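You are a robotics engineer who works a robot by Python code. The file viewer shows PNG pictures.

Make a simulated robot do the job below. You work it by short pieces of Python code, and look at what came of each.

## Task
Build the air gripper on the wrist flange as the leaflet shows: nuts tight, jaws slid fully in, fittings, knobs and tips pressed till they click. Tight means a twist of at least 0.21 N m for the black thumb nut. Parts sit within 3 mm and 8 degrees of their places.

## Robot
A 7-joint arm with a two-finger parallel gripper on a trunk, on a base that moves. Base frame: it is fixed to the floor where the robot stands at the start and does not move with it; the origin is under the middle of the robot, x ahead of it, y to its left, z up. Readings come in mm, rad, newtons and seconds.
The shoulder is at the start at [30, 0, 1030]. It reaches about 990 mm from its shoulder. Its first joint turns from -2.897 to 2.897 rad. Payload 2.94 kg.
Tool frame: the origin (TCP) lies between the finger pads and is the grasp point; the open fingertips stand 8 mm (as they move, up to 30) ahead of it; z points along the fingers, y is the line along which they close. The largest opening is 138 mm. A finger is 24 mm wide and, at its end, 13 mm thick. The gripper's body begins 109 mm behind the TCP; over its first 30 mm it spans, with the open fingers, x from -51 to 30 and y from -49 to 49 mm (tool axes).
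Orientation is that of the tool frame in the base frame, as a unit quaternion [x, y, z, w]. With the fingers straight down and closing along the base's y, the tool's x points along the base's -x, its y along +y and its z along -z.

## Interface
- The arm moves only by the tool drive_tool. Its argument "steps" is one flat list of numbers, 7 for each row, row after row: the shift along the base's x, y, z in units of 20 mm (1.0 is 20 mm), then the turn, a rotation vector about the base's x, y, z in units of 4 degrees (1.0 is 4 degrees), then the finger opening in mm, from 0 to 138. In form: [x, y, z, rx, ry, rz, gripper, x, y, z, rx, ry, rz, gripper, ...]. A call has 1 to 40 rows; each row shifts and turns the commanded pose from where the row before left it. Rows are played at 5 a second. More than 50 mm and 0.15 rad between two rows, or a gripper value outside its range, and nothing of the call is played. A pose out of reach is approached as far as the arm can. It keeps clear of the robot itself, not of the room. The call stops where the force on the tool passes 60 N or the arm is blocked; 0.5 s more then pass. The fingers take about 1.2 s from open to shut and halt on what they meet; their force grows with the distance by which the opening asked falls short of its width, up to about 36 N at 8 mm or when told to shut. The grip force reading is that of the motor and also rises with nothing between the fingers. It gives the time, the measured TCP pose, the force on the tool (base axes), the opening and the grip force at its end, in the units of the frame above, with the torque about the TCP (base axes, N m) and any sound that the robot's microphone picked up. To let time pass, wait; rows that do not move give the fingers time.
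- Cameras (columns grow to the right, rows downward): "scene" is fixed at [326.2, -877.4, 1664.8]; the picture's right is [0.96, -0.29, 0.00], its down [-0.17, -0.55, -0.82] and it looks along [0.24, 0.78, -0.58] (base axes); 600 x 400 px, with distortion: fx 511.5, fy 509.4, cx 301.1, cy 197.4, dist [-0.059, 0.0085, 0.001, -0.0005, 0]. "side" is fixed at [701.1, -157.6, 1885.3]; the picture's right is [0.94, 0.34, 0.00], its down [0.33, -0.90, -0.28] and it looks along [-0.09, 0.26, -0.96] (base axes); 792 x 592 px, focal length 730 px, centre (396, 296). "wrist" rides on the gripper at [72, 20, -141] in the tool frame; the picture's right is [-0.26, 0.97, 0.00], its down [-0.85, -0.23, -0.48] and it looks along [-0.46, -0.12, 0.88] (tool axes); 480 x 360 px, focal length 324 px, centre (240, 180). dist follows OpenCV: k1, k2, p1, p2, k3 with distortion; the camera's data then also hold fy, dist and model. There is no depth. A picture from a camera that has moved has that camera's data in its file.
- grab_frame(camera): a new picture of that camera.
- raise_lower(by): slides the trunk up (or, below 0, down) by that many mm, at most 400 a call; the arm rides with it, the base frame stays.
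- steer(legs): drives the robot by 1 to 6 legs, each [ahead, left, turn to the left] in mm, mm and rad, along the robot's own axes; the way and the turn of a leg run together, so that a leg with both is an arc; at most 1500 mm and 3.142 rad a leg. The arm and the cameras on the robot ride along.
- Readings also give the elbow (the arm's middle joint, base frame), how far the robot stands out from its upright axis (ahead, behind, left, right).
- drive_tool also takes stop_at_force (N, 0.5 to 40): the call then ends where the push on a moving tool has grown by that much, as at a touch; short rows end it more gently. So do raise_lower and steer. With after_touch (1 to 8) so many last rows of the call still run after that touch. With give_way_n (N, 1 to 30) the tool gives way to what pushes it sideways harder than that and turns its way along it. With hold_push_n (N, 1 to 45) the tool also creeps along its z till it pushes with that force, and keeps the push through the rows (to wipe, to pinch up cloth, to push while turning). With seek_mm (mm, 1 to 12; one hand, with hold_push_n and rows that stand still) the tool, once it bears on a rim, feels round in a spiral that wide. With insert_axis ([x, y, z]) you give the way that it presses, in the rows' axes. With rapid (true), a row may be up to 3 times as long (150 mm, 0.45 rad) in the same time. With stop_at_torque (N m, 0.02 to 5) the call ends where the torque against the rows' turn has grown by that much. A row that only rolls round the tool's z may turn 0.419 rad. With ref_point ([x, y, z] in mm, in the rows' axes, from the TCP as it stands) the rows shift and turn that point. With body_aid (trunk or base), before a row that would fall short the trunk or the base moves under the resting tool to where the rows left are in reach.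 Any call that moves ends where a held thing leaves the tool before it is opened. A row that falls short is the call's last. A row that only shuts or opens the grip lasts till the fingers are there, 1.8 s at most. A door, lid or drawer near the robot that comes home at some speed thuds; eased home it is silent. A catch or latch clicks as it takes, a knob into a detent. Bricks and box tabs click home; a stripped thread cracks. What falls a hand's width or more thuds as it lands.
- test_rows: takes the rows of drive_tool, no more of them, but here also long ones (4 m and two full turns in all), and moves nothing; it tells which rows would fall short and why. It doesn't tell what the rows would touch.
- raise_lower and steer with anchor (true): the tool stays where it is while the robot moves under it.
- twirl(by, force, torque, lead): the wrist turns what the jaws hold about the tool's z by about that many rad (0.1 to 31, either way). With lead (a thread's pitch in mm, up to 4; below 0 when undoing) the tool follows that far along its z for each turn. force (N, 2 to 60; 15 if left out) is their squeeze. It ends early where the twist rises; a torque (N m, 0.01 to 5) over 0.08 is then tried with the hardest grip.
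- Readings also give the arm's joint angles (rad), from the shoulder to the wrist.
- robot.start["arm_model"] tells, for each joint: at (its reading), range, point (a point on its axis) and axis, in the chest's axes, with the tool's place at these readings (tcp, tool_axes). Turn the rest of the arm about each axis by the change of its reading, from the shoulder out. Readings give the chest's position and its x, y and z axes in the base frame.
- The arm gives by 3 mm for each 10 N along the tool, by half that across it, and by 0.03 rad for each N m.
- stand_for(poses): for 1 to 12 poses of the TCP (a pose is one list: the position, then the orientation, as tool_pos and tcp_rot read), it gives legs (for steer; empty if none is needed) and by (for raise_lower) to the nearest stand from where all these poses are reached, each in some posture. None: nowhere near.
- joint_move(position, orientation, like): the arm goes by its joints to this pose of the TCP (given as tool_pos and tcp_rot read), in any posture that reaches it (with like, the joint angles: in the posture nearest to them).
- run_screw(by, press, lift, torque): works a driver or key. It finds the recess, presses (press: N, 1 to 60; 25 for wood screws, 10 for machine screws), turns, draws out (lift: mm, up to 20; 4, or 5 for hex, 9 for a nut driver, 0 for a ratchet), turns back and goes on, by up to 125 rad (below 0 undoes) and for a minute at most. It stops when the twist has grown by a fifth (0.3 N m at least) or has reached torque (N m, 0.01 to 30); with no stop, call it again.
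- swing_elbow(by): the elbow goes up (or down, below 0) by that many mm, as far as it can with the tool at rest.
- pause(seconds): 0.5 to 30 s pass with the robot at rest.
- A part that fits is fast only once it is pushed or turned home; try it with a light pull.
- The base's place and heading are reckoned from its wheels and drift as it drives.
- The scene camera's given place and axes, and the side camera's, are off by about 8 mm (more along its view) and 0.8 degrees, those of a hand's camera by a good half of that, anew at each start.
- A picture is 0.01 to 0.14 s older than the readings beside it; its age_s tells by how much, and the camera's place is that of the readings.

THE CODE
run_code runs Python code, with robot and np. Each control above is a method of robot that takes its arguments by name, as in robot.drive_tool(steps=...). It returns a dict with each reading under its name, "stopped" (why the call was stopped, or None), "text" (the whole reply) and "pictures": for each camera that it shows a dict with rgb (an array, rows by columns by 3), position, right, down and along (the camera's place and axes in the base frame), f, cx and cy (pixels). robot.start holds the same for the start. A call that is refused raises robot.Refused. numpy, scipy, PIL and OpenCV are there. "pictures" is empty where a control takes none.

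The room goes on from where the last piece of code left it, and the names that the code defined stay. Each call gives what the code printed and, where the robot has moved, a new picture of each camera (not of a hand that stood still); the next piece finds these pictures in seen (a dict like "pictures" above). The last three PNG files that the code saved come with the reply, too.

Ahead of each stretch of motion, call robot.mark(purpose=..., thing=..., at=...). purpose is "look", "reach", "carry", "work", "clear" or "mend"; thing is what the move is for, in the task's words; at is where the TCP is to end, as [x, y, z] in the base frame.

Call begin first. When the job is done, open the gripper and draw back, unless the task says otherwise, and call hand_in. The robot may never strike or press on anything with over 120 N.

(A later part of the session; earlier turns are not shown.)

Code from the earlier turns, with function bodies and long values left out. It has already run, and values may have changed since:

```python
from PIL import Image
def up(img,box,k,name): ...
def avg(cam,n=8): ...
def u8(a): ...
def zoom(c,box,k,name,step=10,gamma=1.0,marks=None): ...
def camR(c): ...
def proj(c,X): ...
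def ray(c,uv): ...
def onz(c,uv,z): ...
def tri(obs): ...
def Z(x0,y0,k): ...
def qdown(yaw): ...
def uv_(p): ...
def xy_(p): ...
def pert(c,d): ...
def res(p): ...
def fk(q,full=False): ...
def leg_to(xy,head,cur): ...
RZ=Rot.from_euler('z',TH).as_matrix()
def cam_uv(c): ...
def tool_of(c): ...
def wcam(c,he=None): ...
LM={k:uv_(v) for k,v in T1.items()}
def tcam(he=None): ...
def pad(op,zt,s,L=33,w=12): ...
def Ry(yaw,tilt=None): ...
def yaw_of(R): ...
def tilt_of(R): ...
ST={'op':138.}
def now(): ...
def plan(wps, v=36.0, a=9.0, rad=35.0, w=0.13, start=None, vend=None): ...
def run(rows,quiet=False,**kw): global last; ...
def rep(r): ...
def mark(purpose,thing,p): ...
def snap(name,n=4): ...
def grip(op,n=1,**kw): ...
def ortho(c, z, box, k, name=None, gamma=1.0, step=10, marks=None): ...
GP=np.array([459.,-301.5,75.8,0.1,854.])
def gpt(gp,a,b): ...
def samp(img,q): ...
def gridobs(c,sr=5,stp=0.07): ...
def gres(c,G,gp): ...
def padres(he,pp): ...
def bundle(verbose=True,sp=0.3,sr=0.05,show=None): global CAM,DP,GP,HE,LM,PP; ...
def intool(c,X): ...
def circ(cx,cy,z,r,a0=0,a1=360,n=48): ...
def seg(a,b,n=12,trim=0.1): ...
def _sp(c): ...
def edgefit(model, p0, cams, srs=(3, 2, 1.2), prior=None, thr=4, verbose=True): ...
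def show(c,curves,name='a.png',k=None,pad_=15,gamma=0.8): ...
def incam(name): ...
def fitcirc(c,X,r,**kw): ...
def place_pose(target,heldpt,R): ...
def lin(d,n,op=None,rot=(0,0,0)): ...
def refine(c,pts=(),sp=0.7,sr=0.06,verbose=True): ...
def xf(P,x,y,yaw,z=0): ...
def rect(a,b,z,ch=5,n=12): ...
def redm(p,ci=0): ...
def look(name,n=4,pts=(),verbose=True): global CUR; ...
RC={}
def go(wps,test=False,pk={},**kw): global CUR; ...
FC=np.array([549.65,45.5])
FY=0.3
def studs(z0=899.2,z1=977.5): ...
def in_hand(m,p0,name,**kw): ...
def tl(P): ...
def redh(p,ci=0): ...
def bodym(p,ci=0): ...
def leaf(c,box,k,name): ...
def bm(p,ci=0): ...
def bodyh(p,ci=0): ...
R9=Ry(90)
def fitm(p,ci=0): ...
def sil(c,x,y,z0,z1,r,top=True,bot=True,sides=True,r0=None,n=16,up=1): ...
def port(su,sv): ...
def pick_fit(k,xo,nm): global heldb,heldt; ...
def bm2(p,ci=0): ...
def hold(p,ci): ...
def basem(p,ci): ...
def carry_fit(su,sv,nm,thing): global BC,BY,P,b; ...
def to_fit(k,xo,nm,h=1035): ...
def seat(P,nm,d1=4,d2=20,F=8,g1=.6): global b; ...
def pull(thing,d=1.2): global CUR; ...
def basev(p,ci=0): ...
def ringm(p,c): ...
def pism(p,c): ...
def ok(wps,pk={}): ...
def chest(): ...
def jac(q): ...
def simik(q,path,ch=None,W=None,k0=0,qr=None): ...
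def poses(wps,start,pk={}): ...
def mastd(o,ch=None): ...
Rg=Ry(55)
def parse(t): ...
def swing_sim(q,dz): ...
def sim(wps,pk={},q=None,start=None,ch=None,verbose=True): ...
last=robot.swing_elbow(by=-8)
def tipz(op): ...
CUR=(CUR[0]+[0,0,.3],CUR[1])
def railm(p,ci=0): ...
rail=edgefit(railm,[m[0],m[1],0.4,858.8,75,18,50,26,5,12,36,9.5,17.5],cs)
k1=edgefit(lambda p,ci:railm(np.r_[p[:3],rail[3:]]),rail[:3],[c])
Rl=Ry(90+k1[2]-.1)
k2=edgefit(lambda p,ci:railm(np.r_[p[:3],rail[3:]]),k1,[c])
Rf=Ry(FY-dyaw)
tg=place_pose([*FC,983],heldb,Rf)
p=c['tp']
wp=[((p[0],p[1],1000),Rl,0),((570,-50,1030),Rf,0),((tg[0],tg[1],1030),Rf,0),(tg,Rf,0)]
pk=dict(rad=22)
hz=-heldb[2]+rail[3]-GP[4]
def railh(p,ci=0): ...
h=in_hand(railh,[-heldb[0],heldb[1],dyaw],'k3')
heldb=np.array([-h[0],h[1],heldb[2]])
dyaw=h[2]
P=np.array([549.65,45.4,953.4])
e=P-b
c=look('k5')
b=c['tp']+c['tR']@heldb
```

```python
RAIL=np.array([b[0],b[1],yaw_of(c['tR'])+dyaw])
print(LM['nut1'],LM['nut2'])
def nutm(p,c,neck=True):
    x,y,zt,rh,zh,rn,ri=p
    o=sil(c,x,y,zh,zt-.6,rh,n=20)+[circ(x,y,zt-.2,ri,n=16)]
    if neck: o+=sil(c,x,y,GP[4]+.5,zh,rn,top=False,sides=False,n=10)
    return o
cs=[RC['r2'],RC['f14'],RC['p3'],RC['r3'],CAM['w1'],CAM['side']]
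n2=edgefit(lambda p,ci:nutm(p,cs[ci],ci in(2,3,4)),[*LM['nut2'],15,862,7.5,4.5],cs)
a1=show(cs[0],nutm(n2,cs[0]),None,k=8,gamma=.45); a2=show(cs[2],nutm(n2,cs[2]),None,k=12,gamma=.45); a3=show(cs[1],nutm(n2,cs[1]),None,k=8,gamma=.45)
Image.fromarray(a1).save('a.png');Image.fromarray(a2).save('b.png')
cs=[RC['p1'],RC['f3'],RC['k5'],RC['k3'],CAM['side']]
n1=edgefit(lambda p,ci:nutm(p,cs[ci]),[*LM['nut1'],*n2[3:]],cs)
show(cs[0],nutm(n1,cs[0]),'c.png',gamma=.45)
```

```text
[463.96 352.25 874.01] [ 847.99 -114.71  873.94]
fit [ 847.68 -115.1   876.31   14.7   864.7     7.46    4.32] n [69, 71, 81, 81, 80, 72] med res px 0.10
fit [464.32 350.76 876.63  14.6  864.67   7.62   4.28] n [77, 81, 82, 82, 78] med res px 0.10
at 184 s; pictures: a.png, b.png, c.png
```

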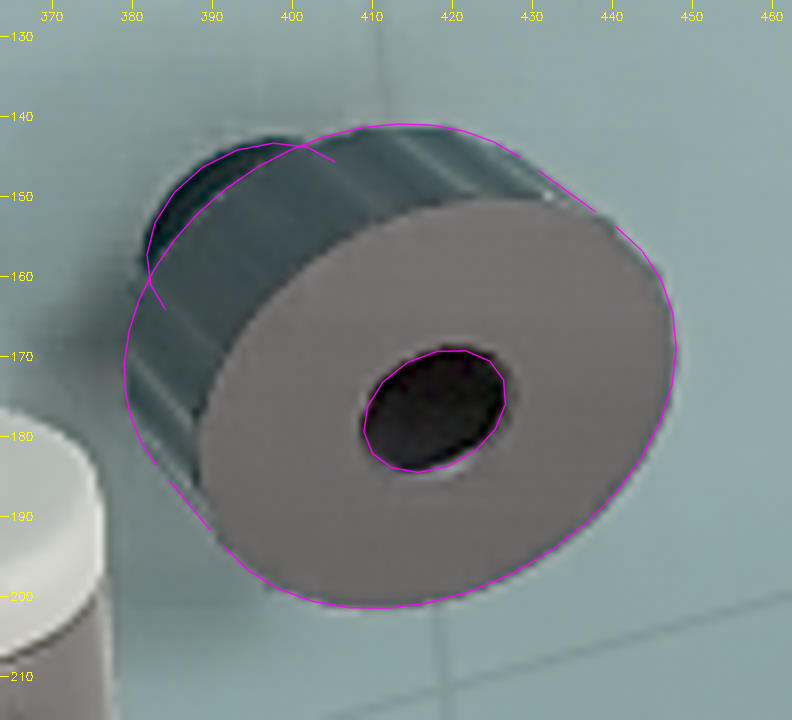

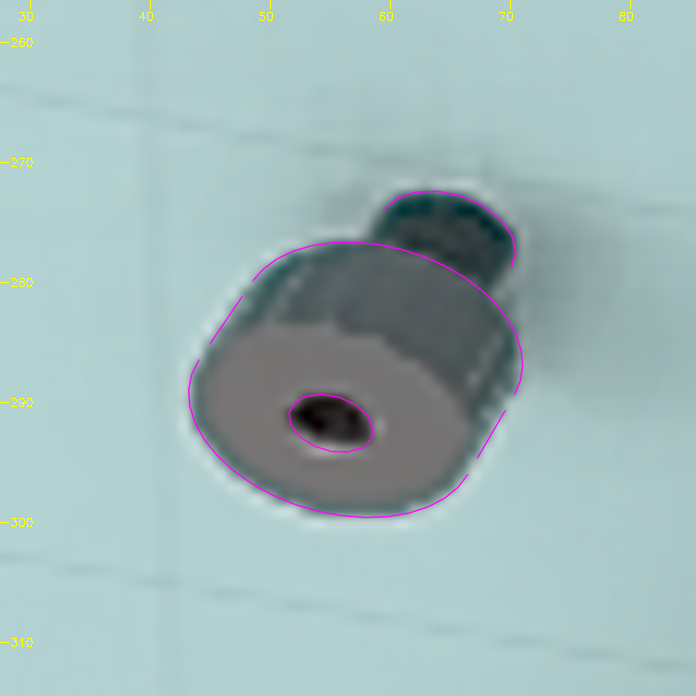

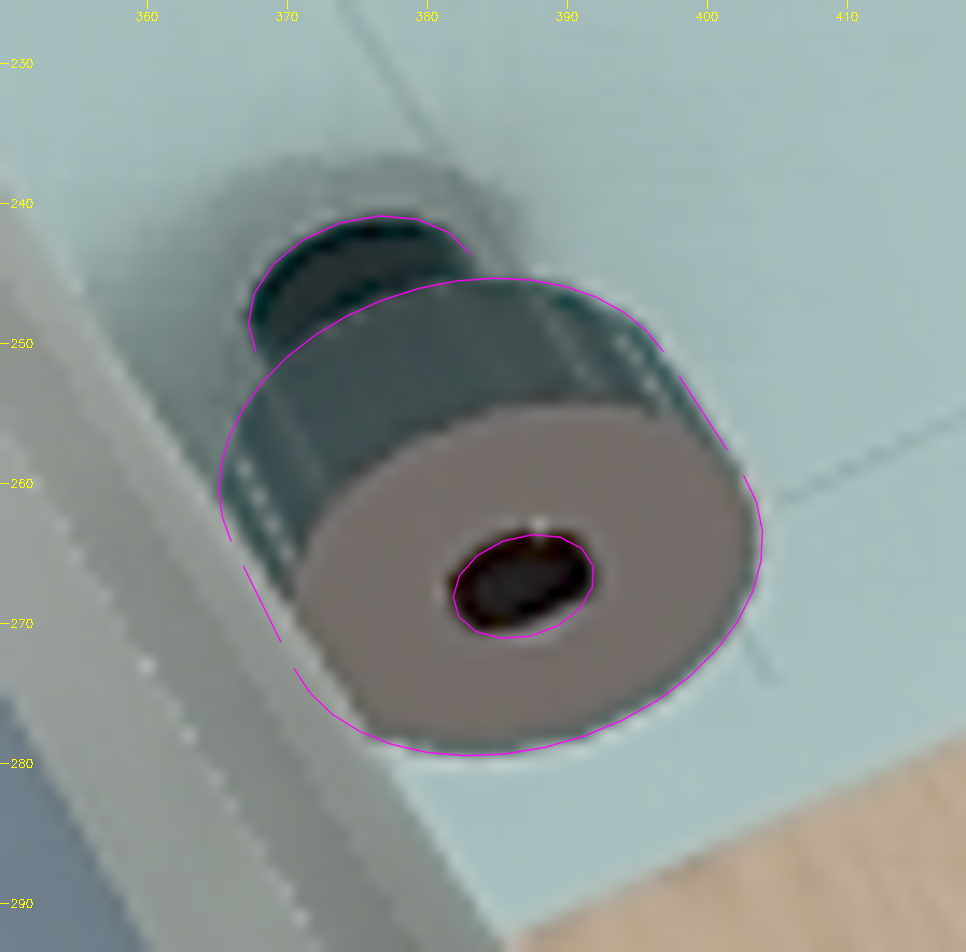

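```python
p=CUR[0]
mark('clear','guide rail',(p[0],p[1],1025))
grip(112,quiet=True)
mark('reach','thumb nut',(n2[0],n2[1],895.5))
wp=[((p[0],p[1],1028),Rf,112),((640,-90,1020),R9,48),((780,-135,985),R9,48),((n2[0],n2[1]-2,960),R9,48),((n2[0],n2[1]-1,925),R9,48)]
pk=dict(rad=22); o=sim(wp,pk)
go(wp,pk=pk)
c=look('n1'); g=edgefit(lambda p,ci:nutm(np.r_[p[:2],n2[2:]],c,False),n2[:2],[c]); show(c,nutm(np.r_[g,n2[2:]],c),'a.png',gamma=.5,pad_=25)
```

```text
elbow x [-33, -39, -45, -35, -11, 18, 53, 95, 141, 182, 218, 249, 274, 293, 301, 304, 305] 
      y [-53, -56, -59, -54, -44, -32, -17, -1, 11, 14, 11, 4, 1, -2, -2, -1, 0] q end [-0.08  0.79 -0.74  1.25  0.52  1.29 -2.21] q4max 2.32
t 187.9 p [ 846.35 -117.66  924.6 ] yaw 90.09 tilt [ 0.07 -0.03] F [-0.13 -0.18 -0.1 ] M [ 0.03 -0.    0.01] op 48.5 gf 0.0 | stop: None ["joints allow a turn about the tool's z of: [5.411, -1.047]", 'stops so far: 3']
refine [-0.42  0.32 -0.9   0.06 -0.07 -0.12] tcp shift [-0.1   0.42 -0.8 ] n 201 res 0.08
fit [ 847.66 -115.19] n [72] med res px 0.19
at 188 s; pictures: scene, wrist, side, a.png
```

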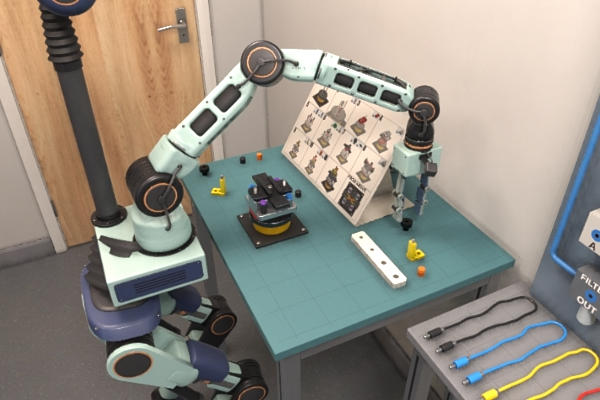

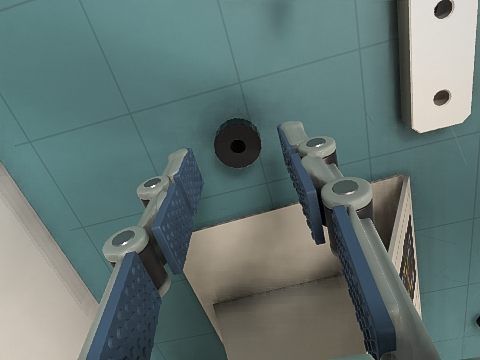

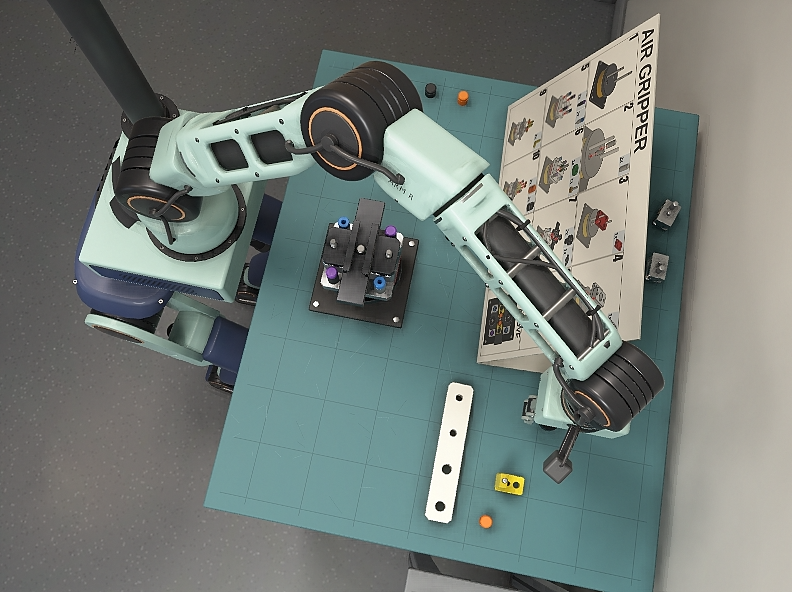

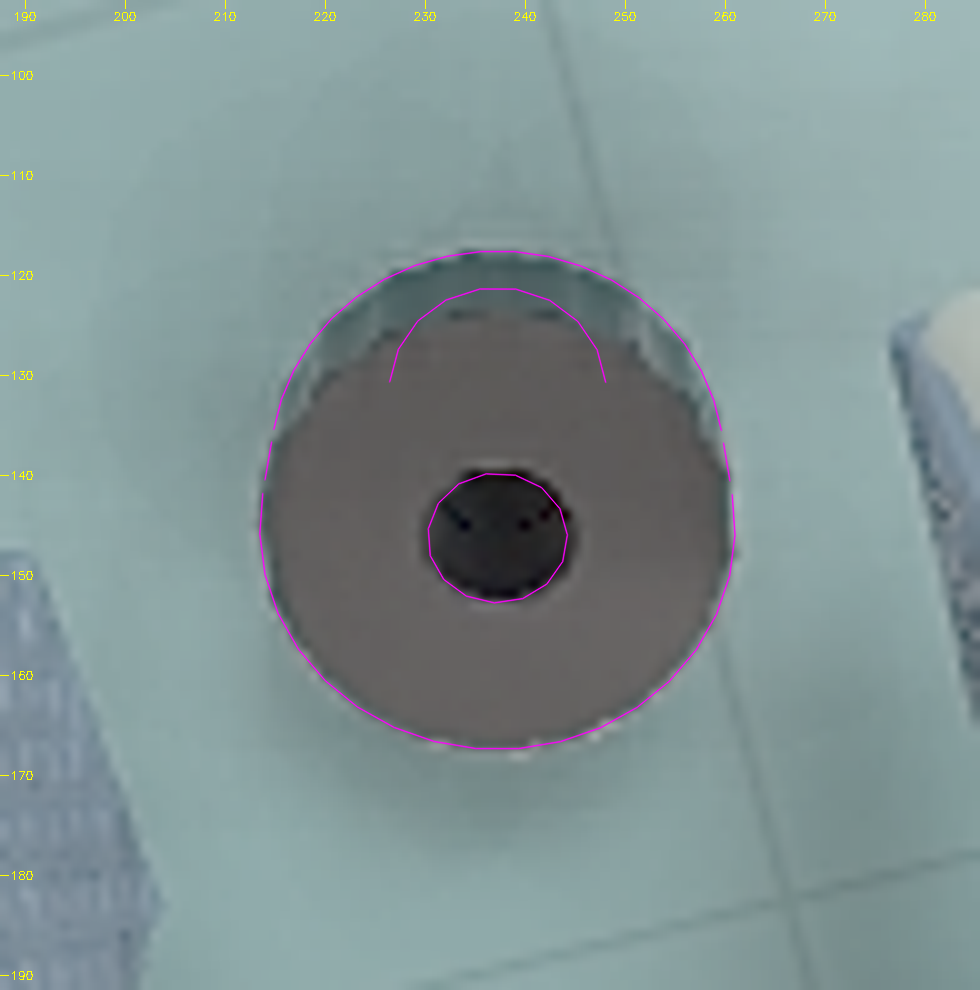

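```python
go([((g[0],g[1],895.7),R9,42)],quiet=True,pk=dict(v=20,a=6)); 
c=look('n2a'); print(intool(c,[g[0],g[1],GP[4]]))
grip(0)
c=look('n2')
def nuth(p,ci=0,zt=None):
    zt=NZ if zt is None else zt
    return [circ(p[0],p[1],zt+.2,4.4,n=24),circ(p[0],p[1],zt+.6,14.65,130,250,20)]
NZ=intool(c,[g[0],g[1],n2[2]])[2]
h=in_hand(nuth,[0,0],'n2'); heldb=np.array([h[0],h[1],NZ+n2[2]-GP[4]]); print(heldb,tilt_of(c['tR']))
show(incam('n2'),nuth(h),'b.png',gamma=.5,pad_=25)
SE=xf(np.array([38.,0,0]),549.6,45.5,0.3,977.5); SW=xf(np.array([-38.,0,0]),549.6,45.5,0.3,977.5)
Rn=Ry(125); tg=place_pose(SE+[0,0,5],heldb,Rn); p=c['tp']
wp=[((p[0],p[1]-3,945),R9,0),((740,-135,1020),R9,0),((620,-40,1055),Ry(115),0),((tg[0],tg[1],1055),Rn,0),(tg,Rn,0)]
pk=dict(rad=22); o=sim(wp,pk)
mark('carry','thumb nut',(tg[0],tg[1],1020))
go(wp,pk=pk)
c=look('n3'); h=in_hand(nuth,h,'n3'); heldb[:2]=h; b=c['tp']+c['tR']@heldb; print('nut foot',b,SE,tilt_of(c['tR']))
show(c,[circ(*SE,4.2),circ(*SW,3.1),circ(*b,7.5)],'a.png',gamma=.5,pad_=30)
```

```text
refine [-0.74  0.27 -0.61  0.08 -0.07 -0.06] tcp shift [-0.5   0.45 -0.49] n 149 res 0.07
[ 0.72  0.43 45.71]
t 190.0 p [ 848.66 -114.73  895.98] yaw 90.05 tilt [ 0.05 -0.06] F [-0.43  0.47  0.3 ] M [ 0.01 -0.02 -0.01] op 29.7 gf 35.9 | stop: None ['mean force: [-0.13, 0.28, 0.15]', "joints allow a turn about the tool's z of: [5.411, -1.571]", 'stops so far: 3']
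refine [-0.74  0.2  -0.65  0.09 -0.08 -0.05] tcp shift [-0.49  0.41 -0.51] n 147 res 0.07
fit [ 0.96 -0.08] n [44] med res px 0.19
[ 0.96 -0.08 46.1 ] [ 0.14 -0.14]
elbow x [308, 305, 299, 284, 262, 238, 212, 179, 140, 99, 58, 23, 3, -10, -14, -11, -10] 
      y [-5, -6, -6, -5, -2, 0, 2, 6, 7, 0, -14, -29, -39, -47, -49, -48, -47] q end [-0.57 -0.24 -0.57  2.13 -0.14  1.23 -2.12] q4max 2.13
t 193.9 p [ 586.86   47.06 1031.18] yaw 124.91 tilt [-0.42  0.21] F [-0.12  0.52 -0.5 ] M [ 0.02 -0.01  0.  ] op 29.7 gf 35.8 | stop: None ["joints allow a turn about the tool's z of: [2.618, -1.92]", 'stops so far: 3']
refine [ 0.38 -0.46 -1.28 -0.04 -0.08 -0.12] tcp shift [ 0.71 -0.5  -1.36] n 256 res 0.09
fit [0.79 0.01] n [41] med res px 0.27
nut foot [587.9   45.54 983.73] [587.6  45.7 977.5] [-0.46  0.13]
at 194 s; pictures: scene, wrist, side, b.png, a.png
```

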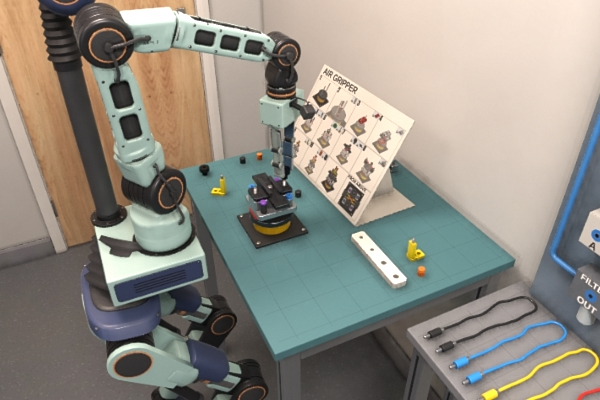

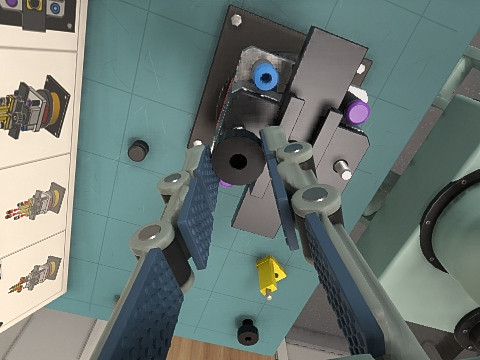

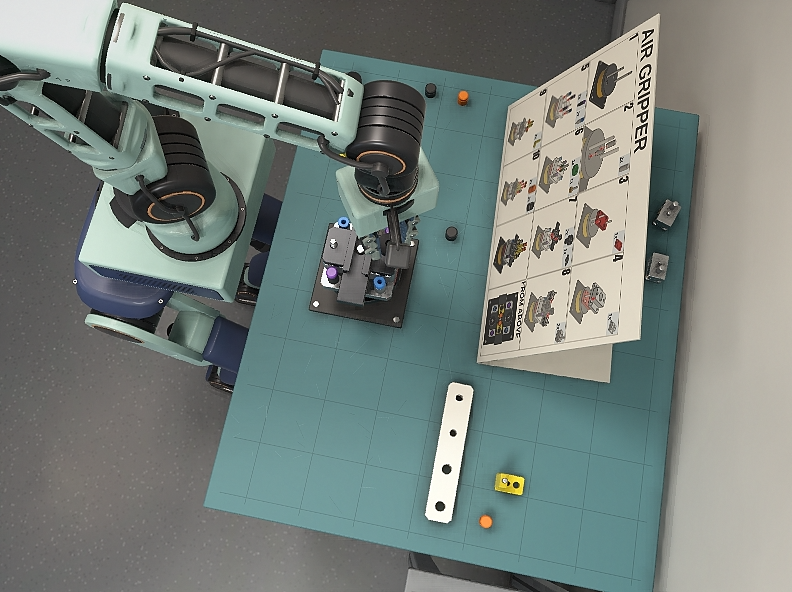

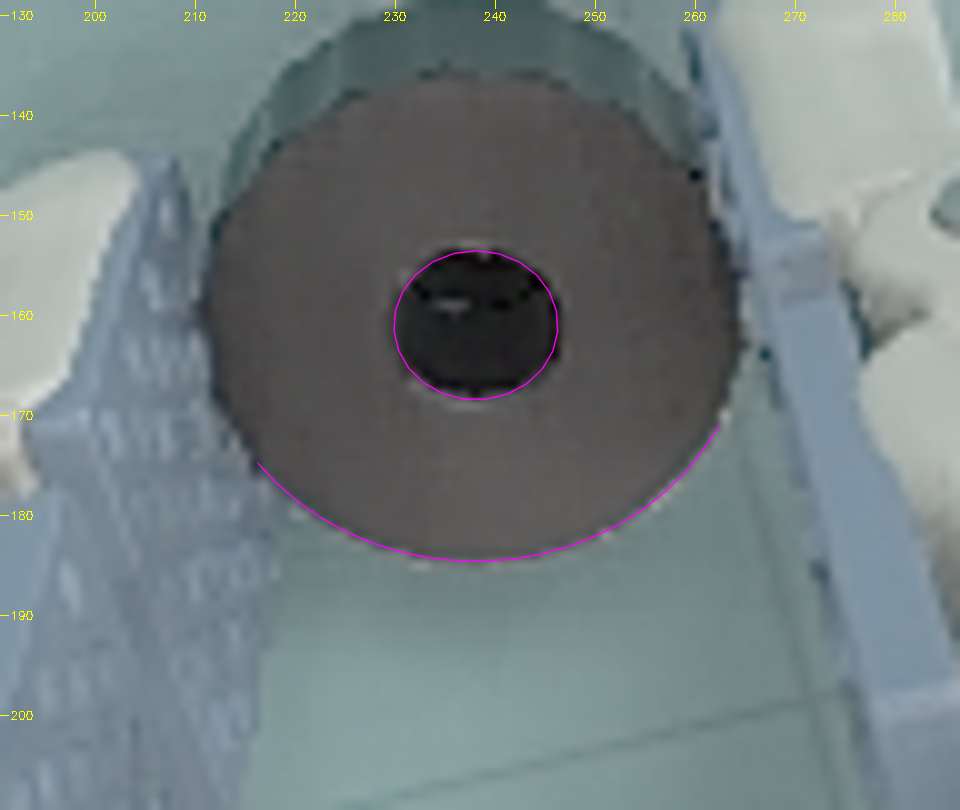

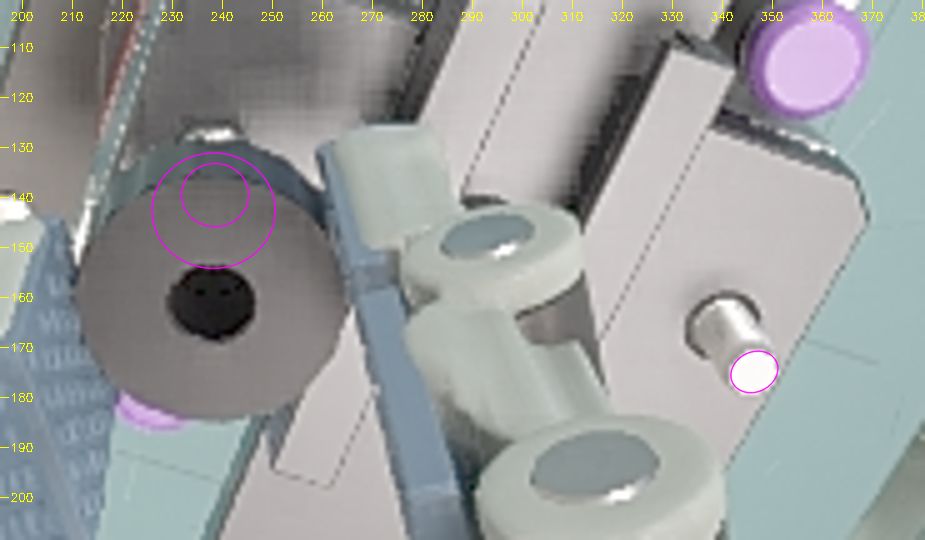

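```python
tg=place_pose(SE+[0,0,2],heldb,Rn)
go([(tg,Rn,0)],pk=dict(v=10,a=4),quiet=True)
c=look('n4'); b=c['tp']+c['tR']@heldb; e=SE-b; print('nut foot',b,tilt_of(c['tR']))
run(lin([e[0]*.7,e[1]*.7,-.5],1)+lin([0,0,-16],10),stop_at_force=4)
c=look('n5'); b=c['tp']+c['tR']@heldb; print('nut foot',b,tilt_of(c['tR']))
```

```text
refine [ 0.08  0.31  0.45 -0.01  0.03 -0.07] tcp shift [0.09 0.32 0.46] n 257 res 0.09
nut foot [586.98  45.63 979.87] [-0.02 -0.15]
t 197.1 p [ 586.46   46.16 1015.  ] yaw 124.84 tilt [-0.05 -0.08] F [-0.21 -0.07 -0.5 ] M [0.   0.01 0.04] op 29.7 gf 35.1 | stop: stopped in row 10: the force on the tool changed by as much as was asked; the commanded pose now lies on the row's line, as far along as the tool got ["joints allow a turn about the tool's z of: [2.618, -1.92]", 'stops so far: 3', "stopped in row 10: the force on the tool changed by as much as was asked; the commanded pose now lies on the row's line, as far along as the tool got"]
refine [ 0.45 -0.03 -0.2   0.03 -0.06 -0.01] tcp shift [ 0.61  0.05 -0.19] n 259 res 0.08
nut foot [587.64  45.53 968.72] [-0.02 -0.15]
at 197 s; pictures: scene, wrist, side
```

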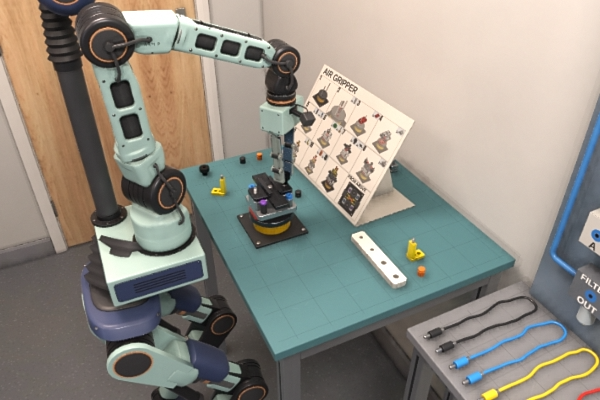

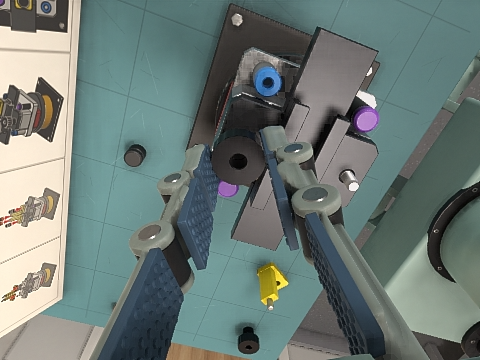

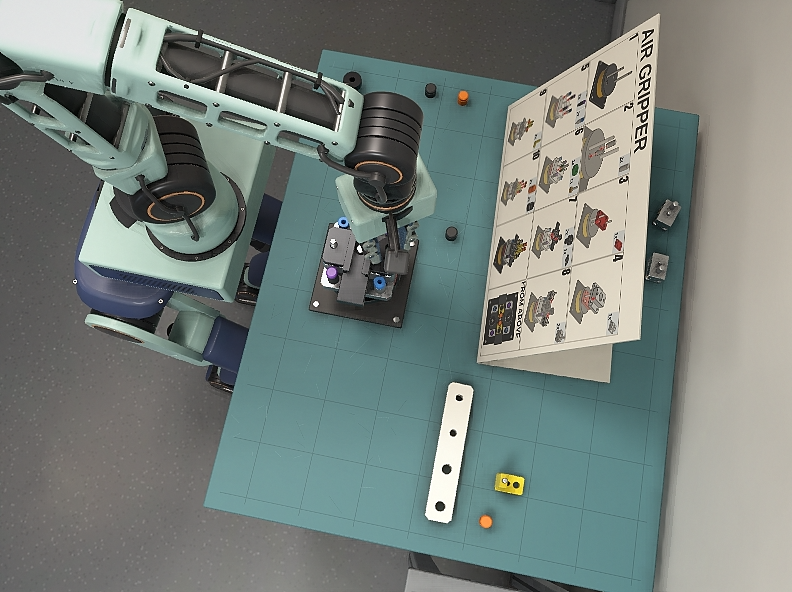

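```python
mark('work','thumb nut',(SE[0],SE[1],1009.5))
off=c['tR']@np.r_[heldb[:2],0]
rows=lin([0,0,-1.2],1)+lin([0,0,-.5],14,rot=(0,0,-112))+lin([0,0,0],2)
run(rows,ref_point=[float(x) for x in RZ@off],stop_at_torque=0.15)
c=look('n6'); h=in_hand(nuth,heldb[:2],'n6'); b=c['tp']+c['tR']@heldb; print('nut foot',b,tilt_of(c['tR']),last['joint angles'])
```

```text
t 200.6 p [ 587.83   46.08 1014.97] yaw 13.12 tilt [-0.1  -0.35] F [ 2.19 -1.55 -1.1 ] M [ 0.   -0.05  0.  ] op 29.2 gf 36.0 | stop: None ['mean force: [2.39, -0.25, 0.08]', "joints allow a turn about the tool's z of: [0.698, -3.84]", 'stops so far: 3']
refine [ 0.09 -0.09 -0.8   0.01 -0.04 -0.06] tcp shift [ 0.17 -0.15 -0.76] n 325 res 0.07
fit [ 0.82 -0.23] n [43] med res px 0.27
nut foot [587.54  45.68 968.11] [-0.1  -0.39] [-0.253, -0.201, -0.311, 2.161, -0.068, 1.168, -0.257]
at 201 s; pictures: scene, wrist, side
```

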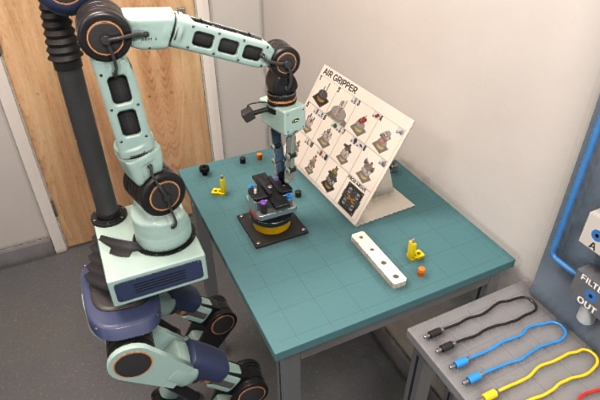

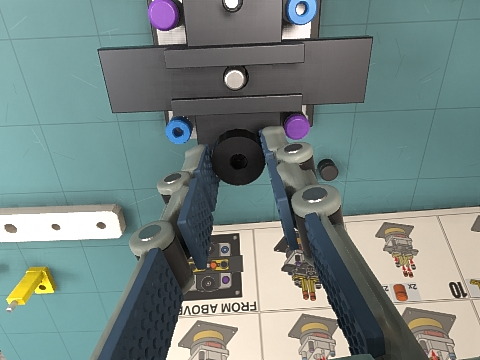

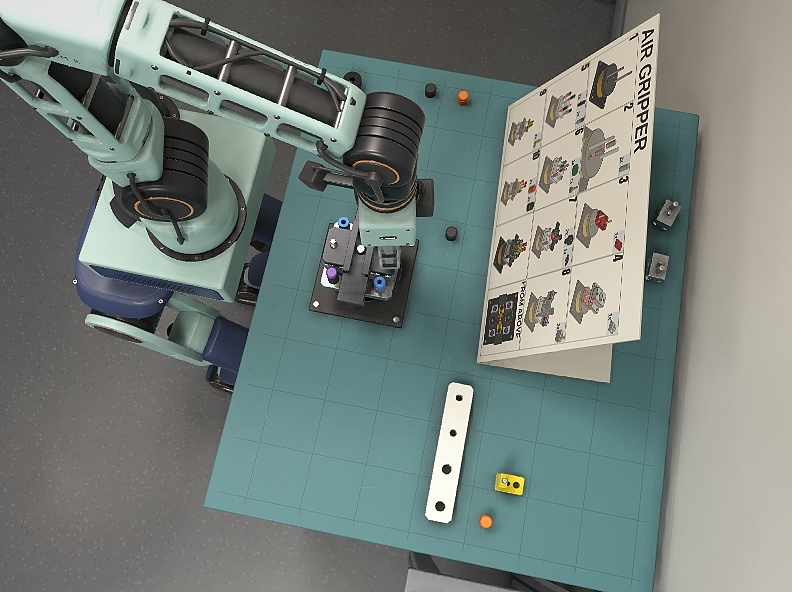

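```python
grip(39,quiet=True)
go([((SE[0],SE[1],1013.8),Ry(105),39)],pk=dict(w=0.145,a=14),quiet=True)
def nut_z(c,S_,z0):
    return edgefit(lambda p,ci:[circ(p[0],p[1],p[2]-.2,4.4,n=24)]+sil(c,p[0],p[1],p[2]-11.6,p[2]-.6,14.65,sides=False,n=16),[S_[0],S_[1],z0],[c],prior=[.15,.15,5])
c=look('n7'); z7=nut_z(c,SE,995); print(c['tp'])
last=robot.twirl(by=6.28,lead=2.0,force=15,torque=0.3); print(last['text'])
c=look('n8'); z8=nut_z(c,SE,z7[2]-2); print(c['tp'],yaw_of(c['tR']))
show(c,[circ(*z8,4.4),circ(*z8,14.6)],'a.png',gamma=.5)
```

```text
refine [-0.16 -0.72 -0.4   0.08 -0.01 -0.04] tcp shift [-0.08 -0.54 -0.3 ] n 254 res 0.14
fit [587.8   45.49 995.37] n [54] med res px 0.33
[ 588.61   45.32 1013.81]
time_s: 235.8
tool_pos: [574.0, 133.8, 1010.9]
tcp_rot: [0.842, -0.54, 0.001, 0.005]
wrist_force: [0.8, 0.1, 0.6]
mean force: [0.21, -0.06, 0.0]
moment: [-0.02, 0.02, -0.02]
opening: 44.0
gripper_force: 0.1
joint angles: [-0.717, -0.246, -0.695, 2.162, -0.182, 1.18, -1.745]
elbow: [247.2, 59.2, 1386.5]
trunk travel left (down, up): [-252.0, 202.0]
robot x, y, heading: [240.9, 118.8, 0.149]
stands out: [386.0, 283.0, 283.0, 283.0]
chest position: [241.9, 116.1, 1030.7]
chest axes: [[0.9891, 0.1474, 0.0], [-0.1474, 0.9891, 0.0], [0.0, 0.0, 1.0]]
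stops so far: 3
fingers rolled: 6.283
strokes: 4
refine [ 0.37  1.    0.49  0.04 -0.06  0.06] tcp shift [0.43 1.1  0.54] n 260 res 0.10
fit [587.94  45.59 993.74] n [56] med res px 0.32
[ 588.08   45.17 1011.88] 105.99070778544247
at 236 s; pictures: scene, wrist, side, a.png
```

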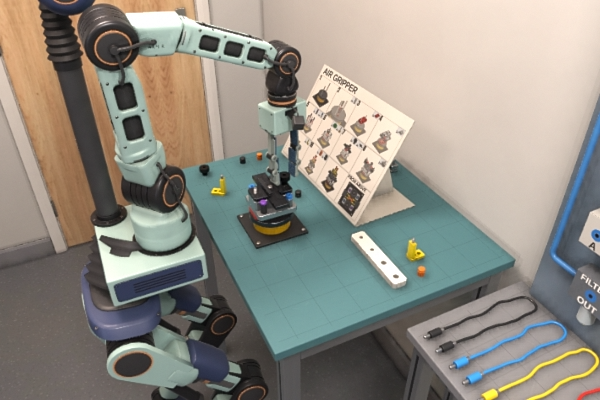

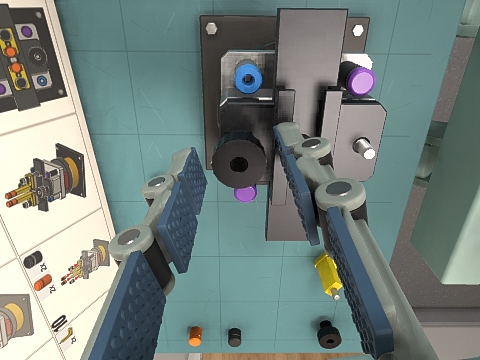

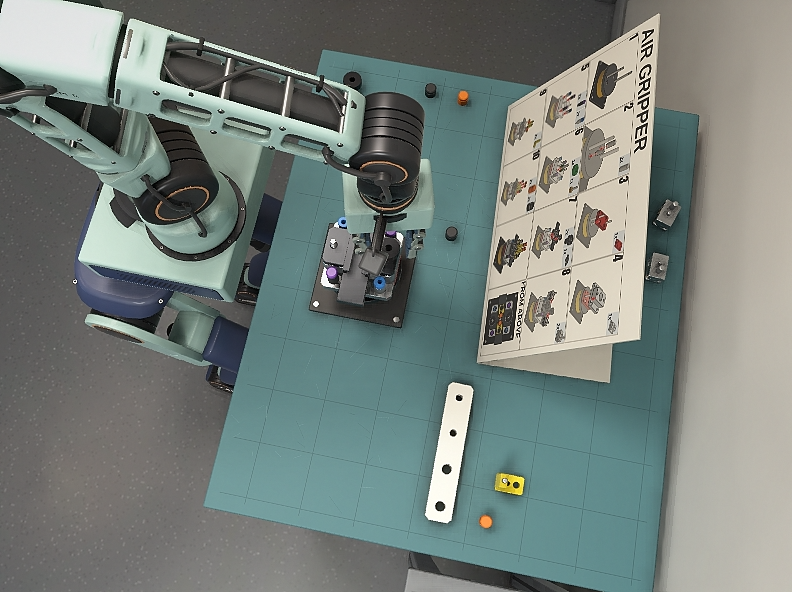

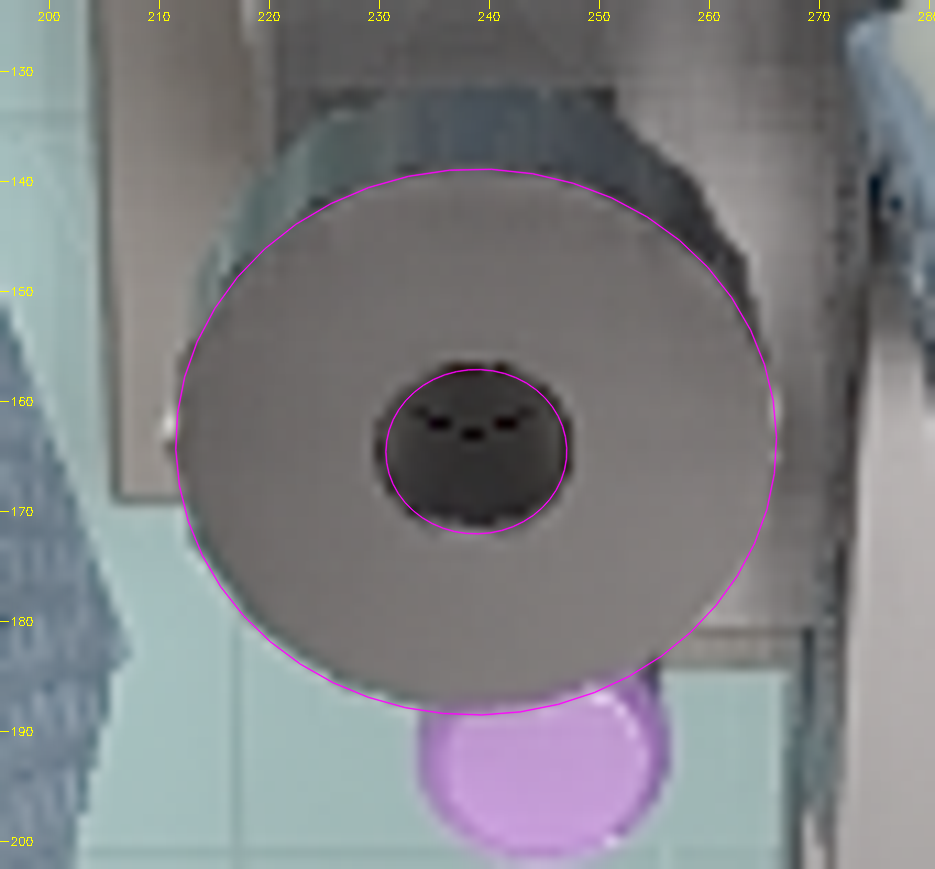

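```python
last=robot.twirl(by=14,lead=2.0,force=15,torque=0.3); print(last['text'])
ST['op']=last['opening']
c=look('n9'); z9=nut_z(c,SE,z8[2]-3); print(c['tp'],yaw_of(c['tR']))
show(c,[circ(*z9,4.4),circ(*z9,14.6)],'a.png',gamma=.5)
```

```text
time_s: 285.5
tool_pos: [574.5, 134.7, 1007.5]
tcp_rot: [-0.29, 0.957, -0.006, -0.004]
wrist_force: [-0.4, 0.1, 0.6]
mean force: [-0.27, 0.04, 0.16]
moment: [-0.03, 0.01, 0.04]
opening: 44.0
gripper_force: 0.0
joint angles: [-0.616, -0.22, -0.616, 2.169, -0.152, 1.162, -0.367]
elbow: [246.0, 70.9, 1389.1]
trunk travel left (down, up): [-252.0, 201.0]
robot x, y, heading: [240.9, 118.8, 0.149]
stands out: [385.0, 283.0, 283.0, 283.0]
chest position: [241.9, 115.9, 1033.2]
chest axes: [[0.9891, 0.1474, 0.0], [-0.1474, 0.9891, 0.0], [0.0, 0.0, 1.0]]
stops so far: 3
fingers rolled: 13.998
strokes: 6
refine [-1.21  0.49  0.33  0.02  0.01 -0.09] tcp shift [-1.21  0.41  0.32] n 322 res 0.09
fit [587.67  45.62 990.7 ] n [54] med res px 0.22
[ 587.71   45.92 1008.38] 25.005953962745153
at 286 s; pictures: scene, wrist, side, a.png
```

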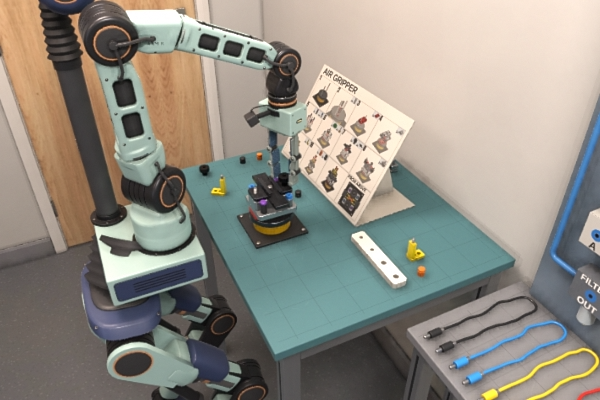

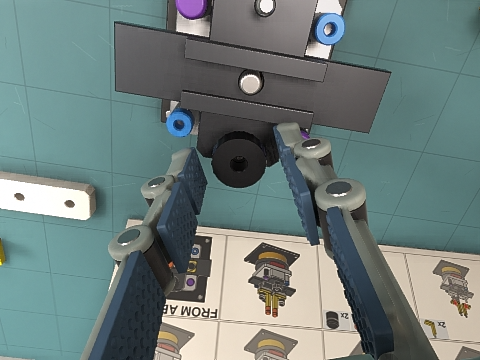

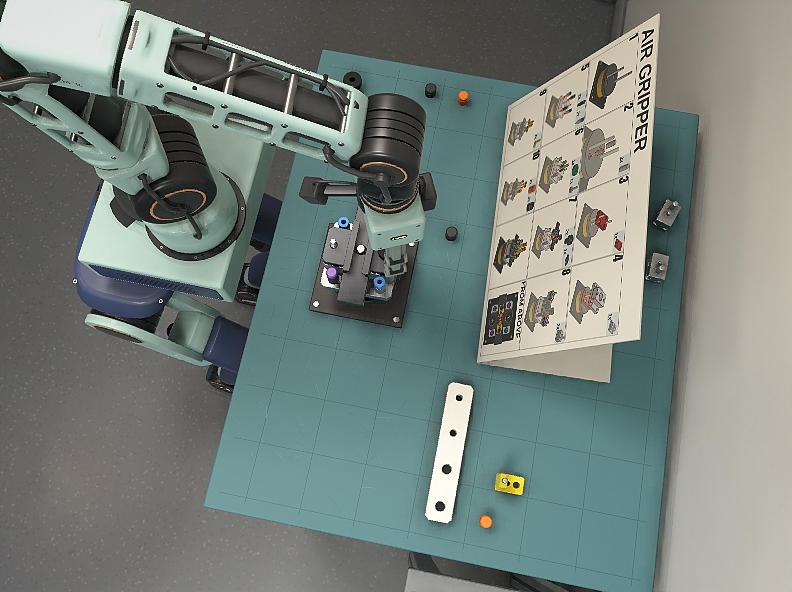

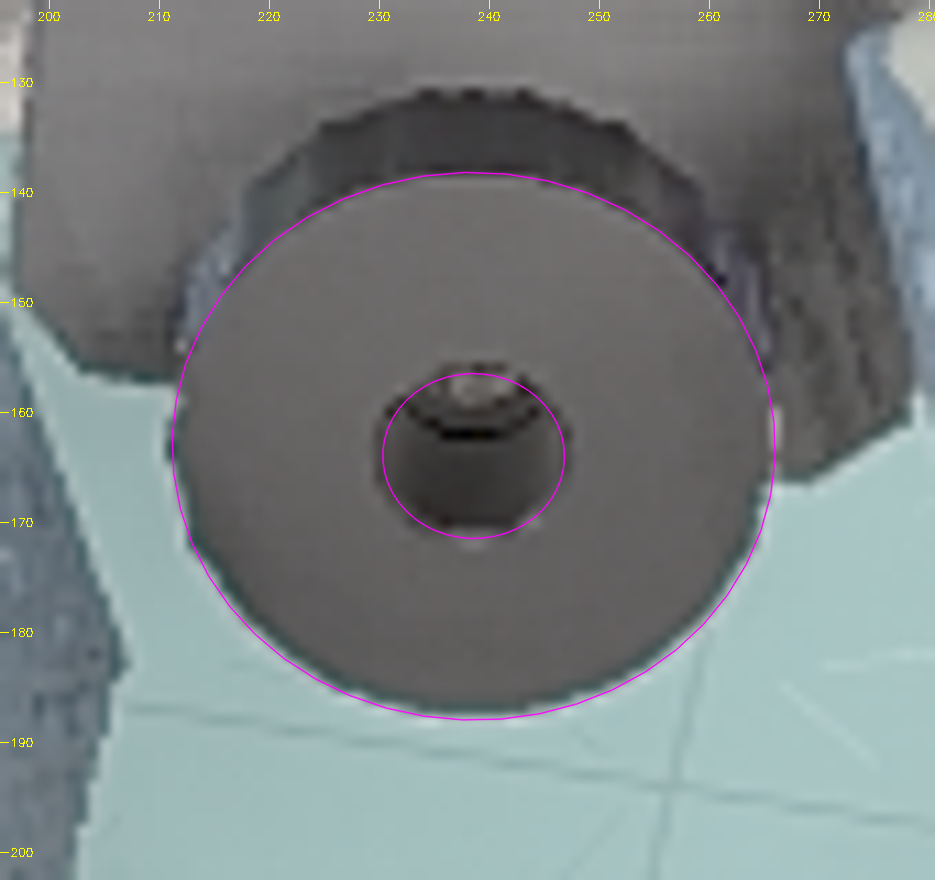

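```python
last=robot.twirl(by=4,lead=1.5,force=20,torque=0.3); print(last['text'])
ST['op']=last['opening']
c=look('n10'); z9=nut_z(c,SE,990.4); print(c['tp'],yaw_of(c['tR']))
```

```text
time_s: 308.6
tool_pos: [574.1, 134.5, 1007.4]
tcp_rot: [-0.186, 0.983, -0.003, -0.004]
wrist_force: [0.4, 0.4, 0.0]
mean force: [0.41, 0.03, 0.09]
moment: [0.0, 0.01, 0.01]
opening: 44.0
gripper_force: 0.1
joint angles: [-0.864, -0.272, -0.817, 2.169, -0.222, 1.178, -0.073]
elbow: [253.6, 45.8, 1386.5]
trunk travel left (down, up): [-253.0, 200.0]
robot x, y, heading: [240.9, 118.8, 0.149]
stands out: [386.0, 283.0, 283.0, 283.0]
chest position: [241.9, 115.9, 1033.5]
chest axes: [[0.9891, 0.1474, 0.0], [-0.1474, 0.9891, 0.0], [0.0, 0.0, 1.0]]
stops so far: 3
fingers rolled: 3.229
strokes: 4
stopped: the twist at the wrist rose to the torque asked for
refine [-0.48 -0.26 -0.54 -0.04 -0.01 -0.03] tcp shift [-0.45 -0.4  -0.53] n 298 res 0.07
fit [587.62  45.49 990.17] n [53] med res px 0.19
[ 587.17   45.75 1008.26] 12.78530469701079
at 309 s; pictures: scene, wrist, side
```

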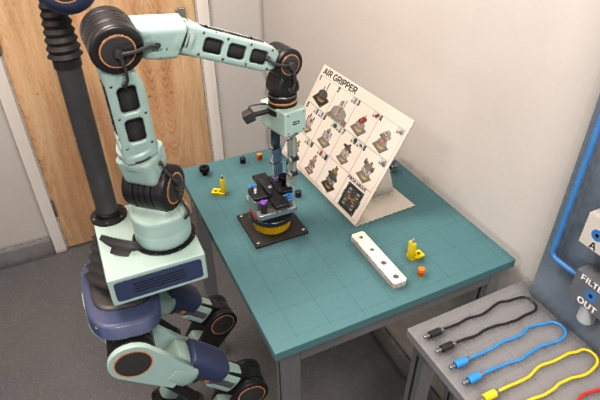

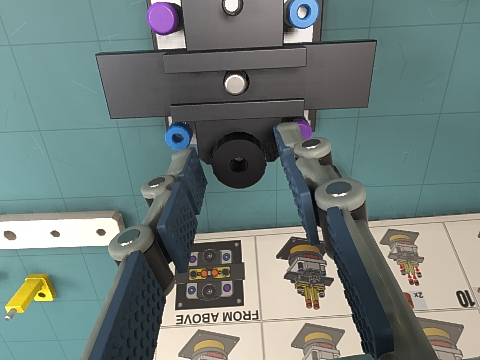

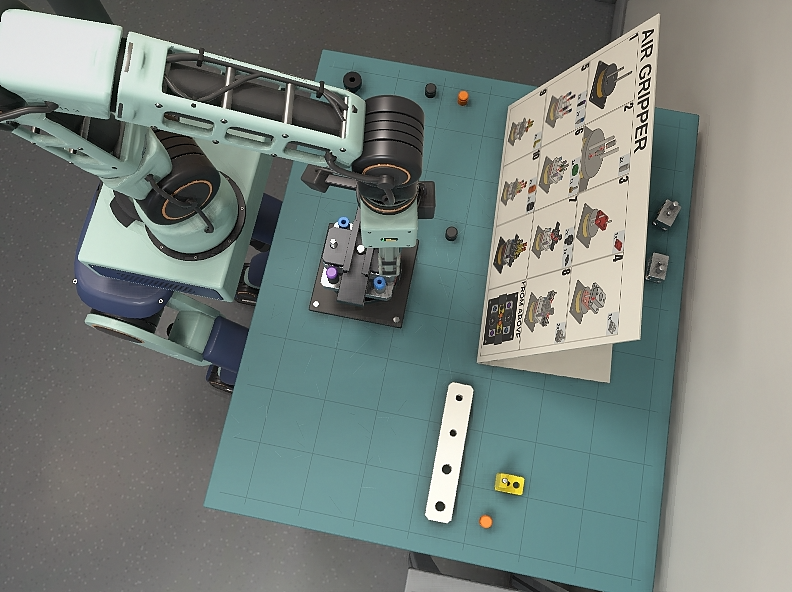

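```python
grip(0)
run(lin([0,0,0],5,rot=(0,0,-3))+lin([0,0,0],3),stop_at_torque=0.27)
```

```text
t 309.4 p [ 587.53   46.16 1008.79] yaw 12.82 tilt [-0.37  0.49] F [-0.11 -0.08 -0.3 ] M [ 0.05 -0.02  0.01] op 29.1 gf 35.8 | stop: None ['mean force: [0.37, -0.13, 0.15]', "joints allow a turn about the tool's z of: [3.142, -3.84]", 'stops so far: 3']
t 310.3 p [ 587.57   46.02 1008.39] yaw 12.25 tilt [-0.37  0.49] F [0.47 0.43 0.4 ] M [ 0.08 -0.03 -0.01] op 29.1 gf 35.9 | stop: stopped in row 3: the torque grew by the amount asked; the commanded pose is now the measured one ["joints allow a turn about the tool's z of: [3.142, -3.84]", 'stops so far: 3', 'stopped in row 3: the torque grew by the amount asked; the commanded pose is now the measured one']
at 310 s; pictures: scene, wrist, side
```

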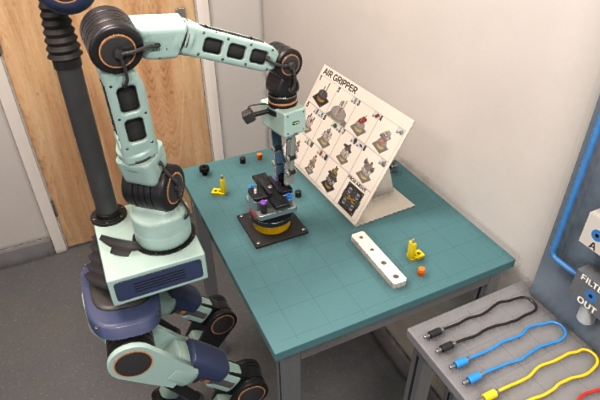

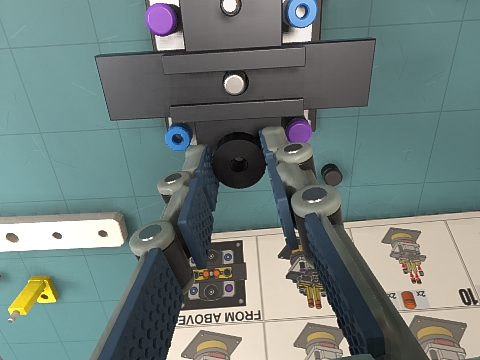

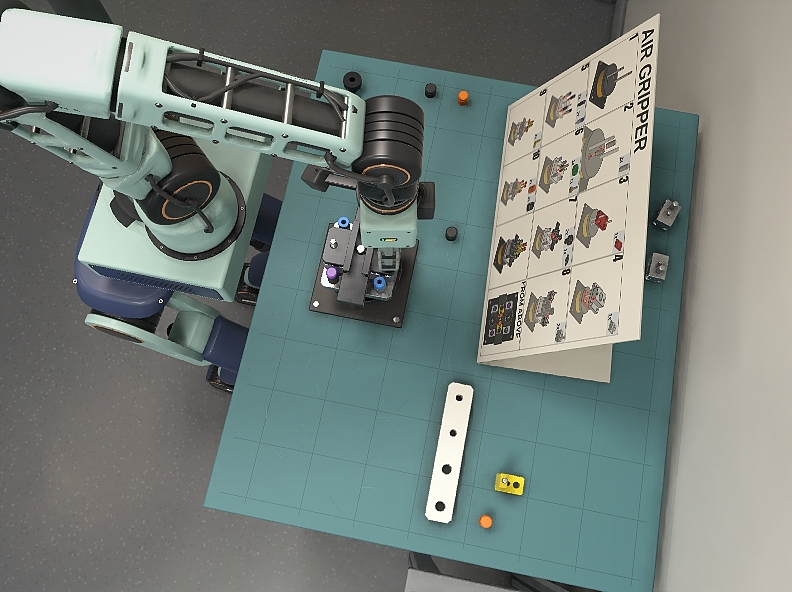

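```python
c=look('n11'); p=CUR[0]
mark('clear','thumb nut',(p[0],p[1],1040))
grip(44,quiet=True)
Rn1=Ry(70)
mark('reach','second thumb nut',(n1[0],n1[1],895.5))
wp=[((p[0],p[1],1042),Ry(13),44),((560,180,1030),Ry(45),46),((n1[0],n1[1],975),Rn1,46),((n1[0],n1[1],922),Rn1,46)]
pk=dict(rad=22); o=sim(wp,pk)
if ok(wp,pk):
    go(wp,pk=pk); print(last['joint angles'])
    c=look('n12'); g=edgefit(lambda p,ci:nutm(np.r_[p[:2],n2[2:]],c,False),n1[:2],[c]); show(c,nutm(np.r_[g,n2[2:]],c),'a.png',gamma=.5,pad_=25)
```

```text
refine [-0.47 -0.23 -0.15  0.01  0.   -0.11] tcp shift [-0.49 -0.35 -0.16] n 301 res 0.07
elbow x [-1, -6, -10, -9, -5, 1, 8, 14, 18, 24, 29, 35, 40, 43, 46, 48, 49] 
      y [-74, -79, -84, -87, -87, -85, -79, -74, -68, -59, -46, -30, -11, 6, 18, 27, 30] q end [-1.34  0.   -0.35  2.27  0.    0.87 -0.23] q4max 2.27
t 314.9 p [464.37 351.03 921.63] yaw 70.38 tilt [-0.03  0.32] F [ 0.13  0.18 -0.1 ] M [0.03 0.01 0.  ] op 46.2 gf 0.0 | stop: None ["joints allow a turn about the tool's z of: [3.142, -2.618]", 'stops so far: 3']
[-1.281, 0.01, -0.29, 2.262, 0.007, 0.871, -0.244]
refine [ 0.86 -0.93  0.08  0.17 -0.08 -0.02] tcp shift [ 1.06 -0.55  0.31] n 131 res 0.12
fit [464.4  350.78] n [72] med res px 0.20
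at 315 s; pictures: scene, wrist, side, a.png
```

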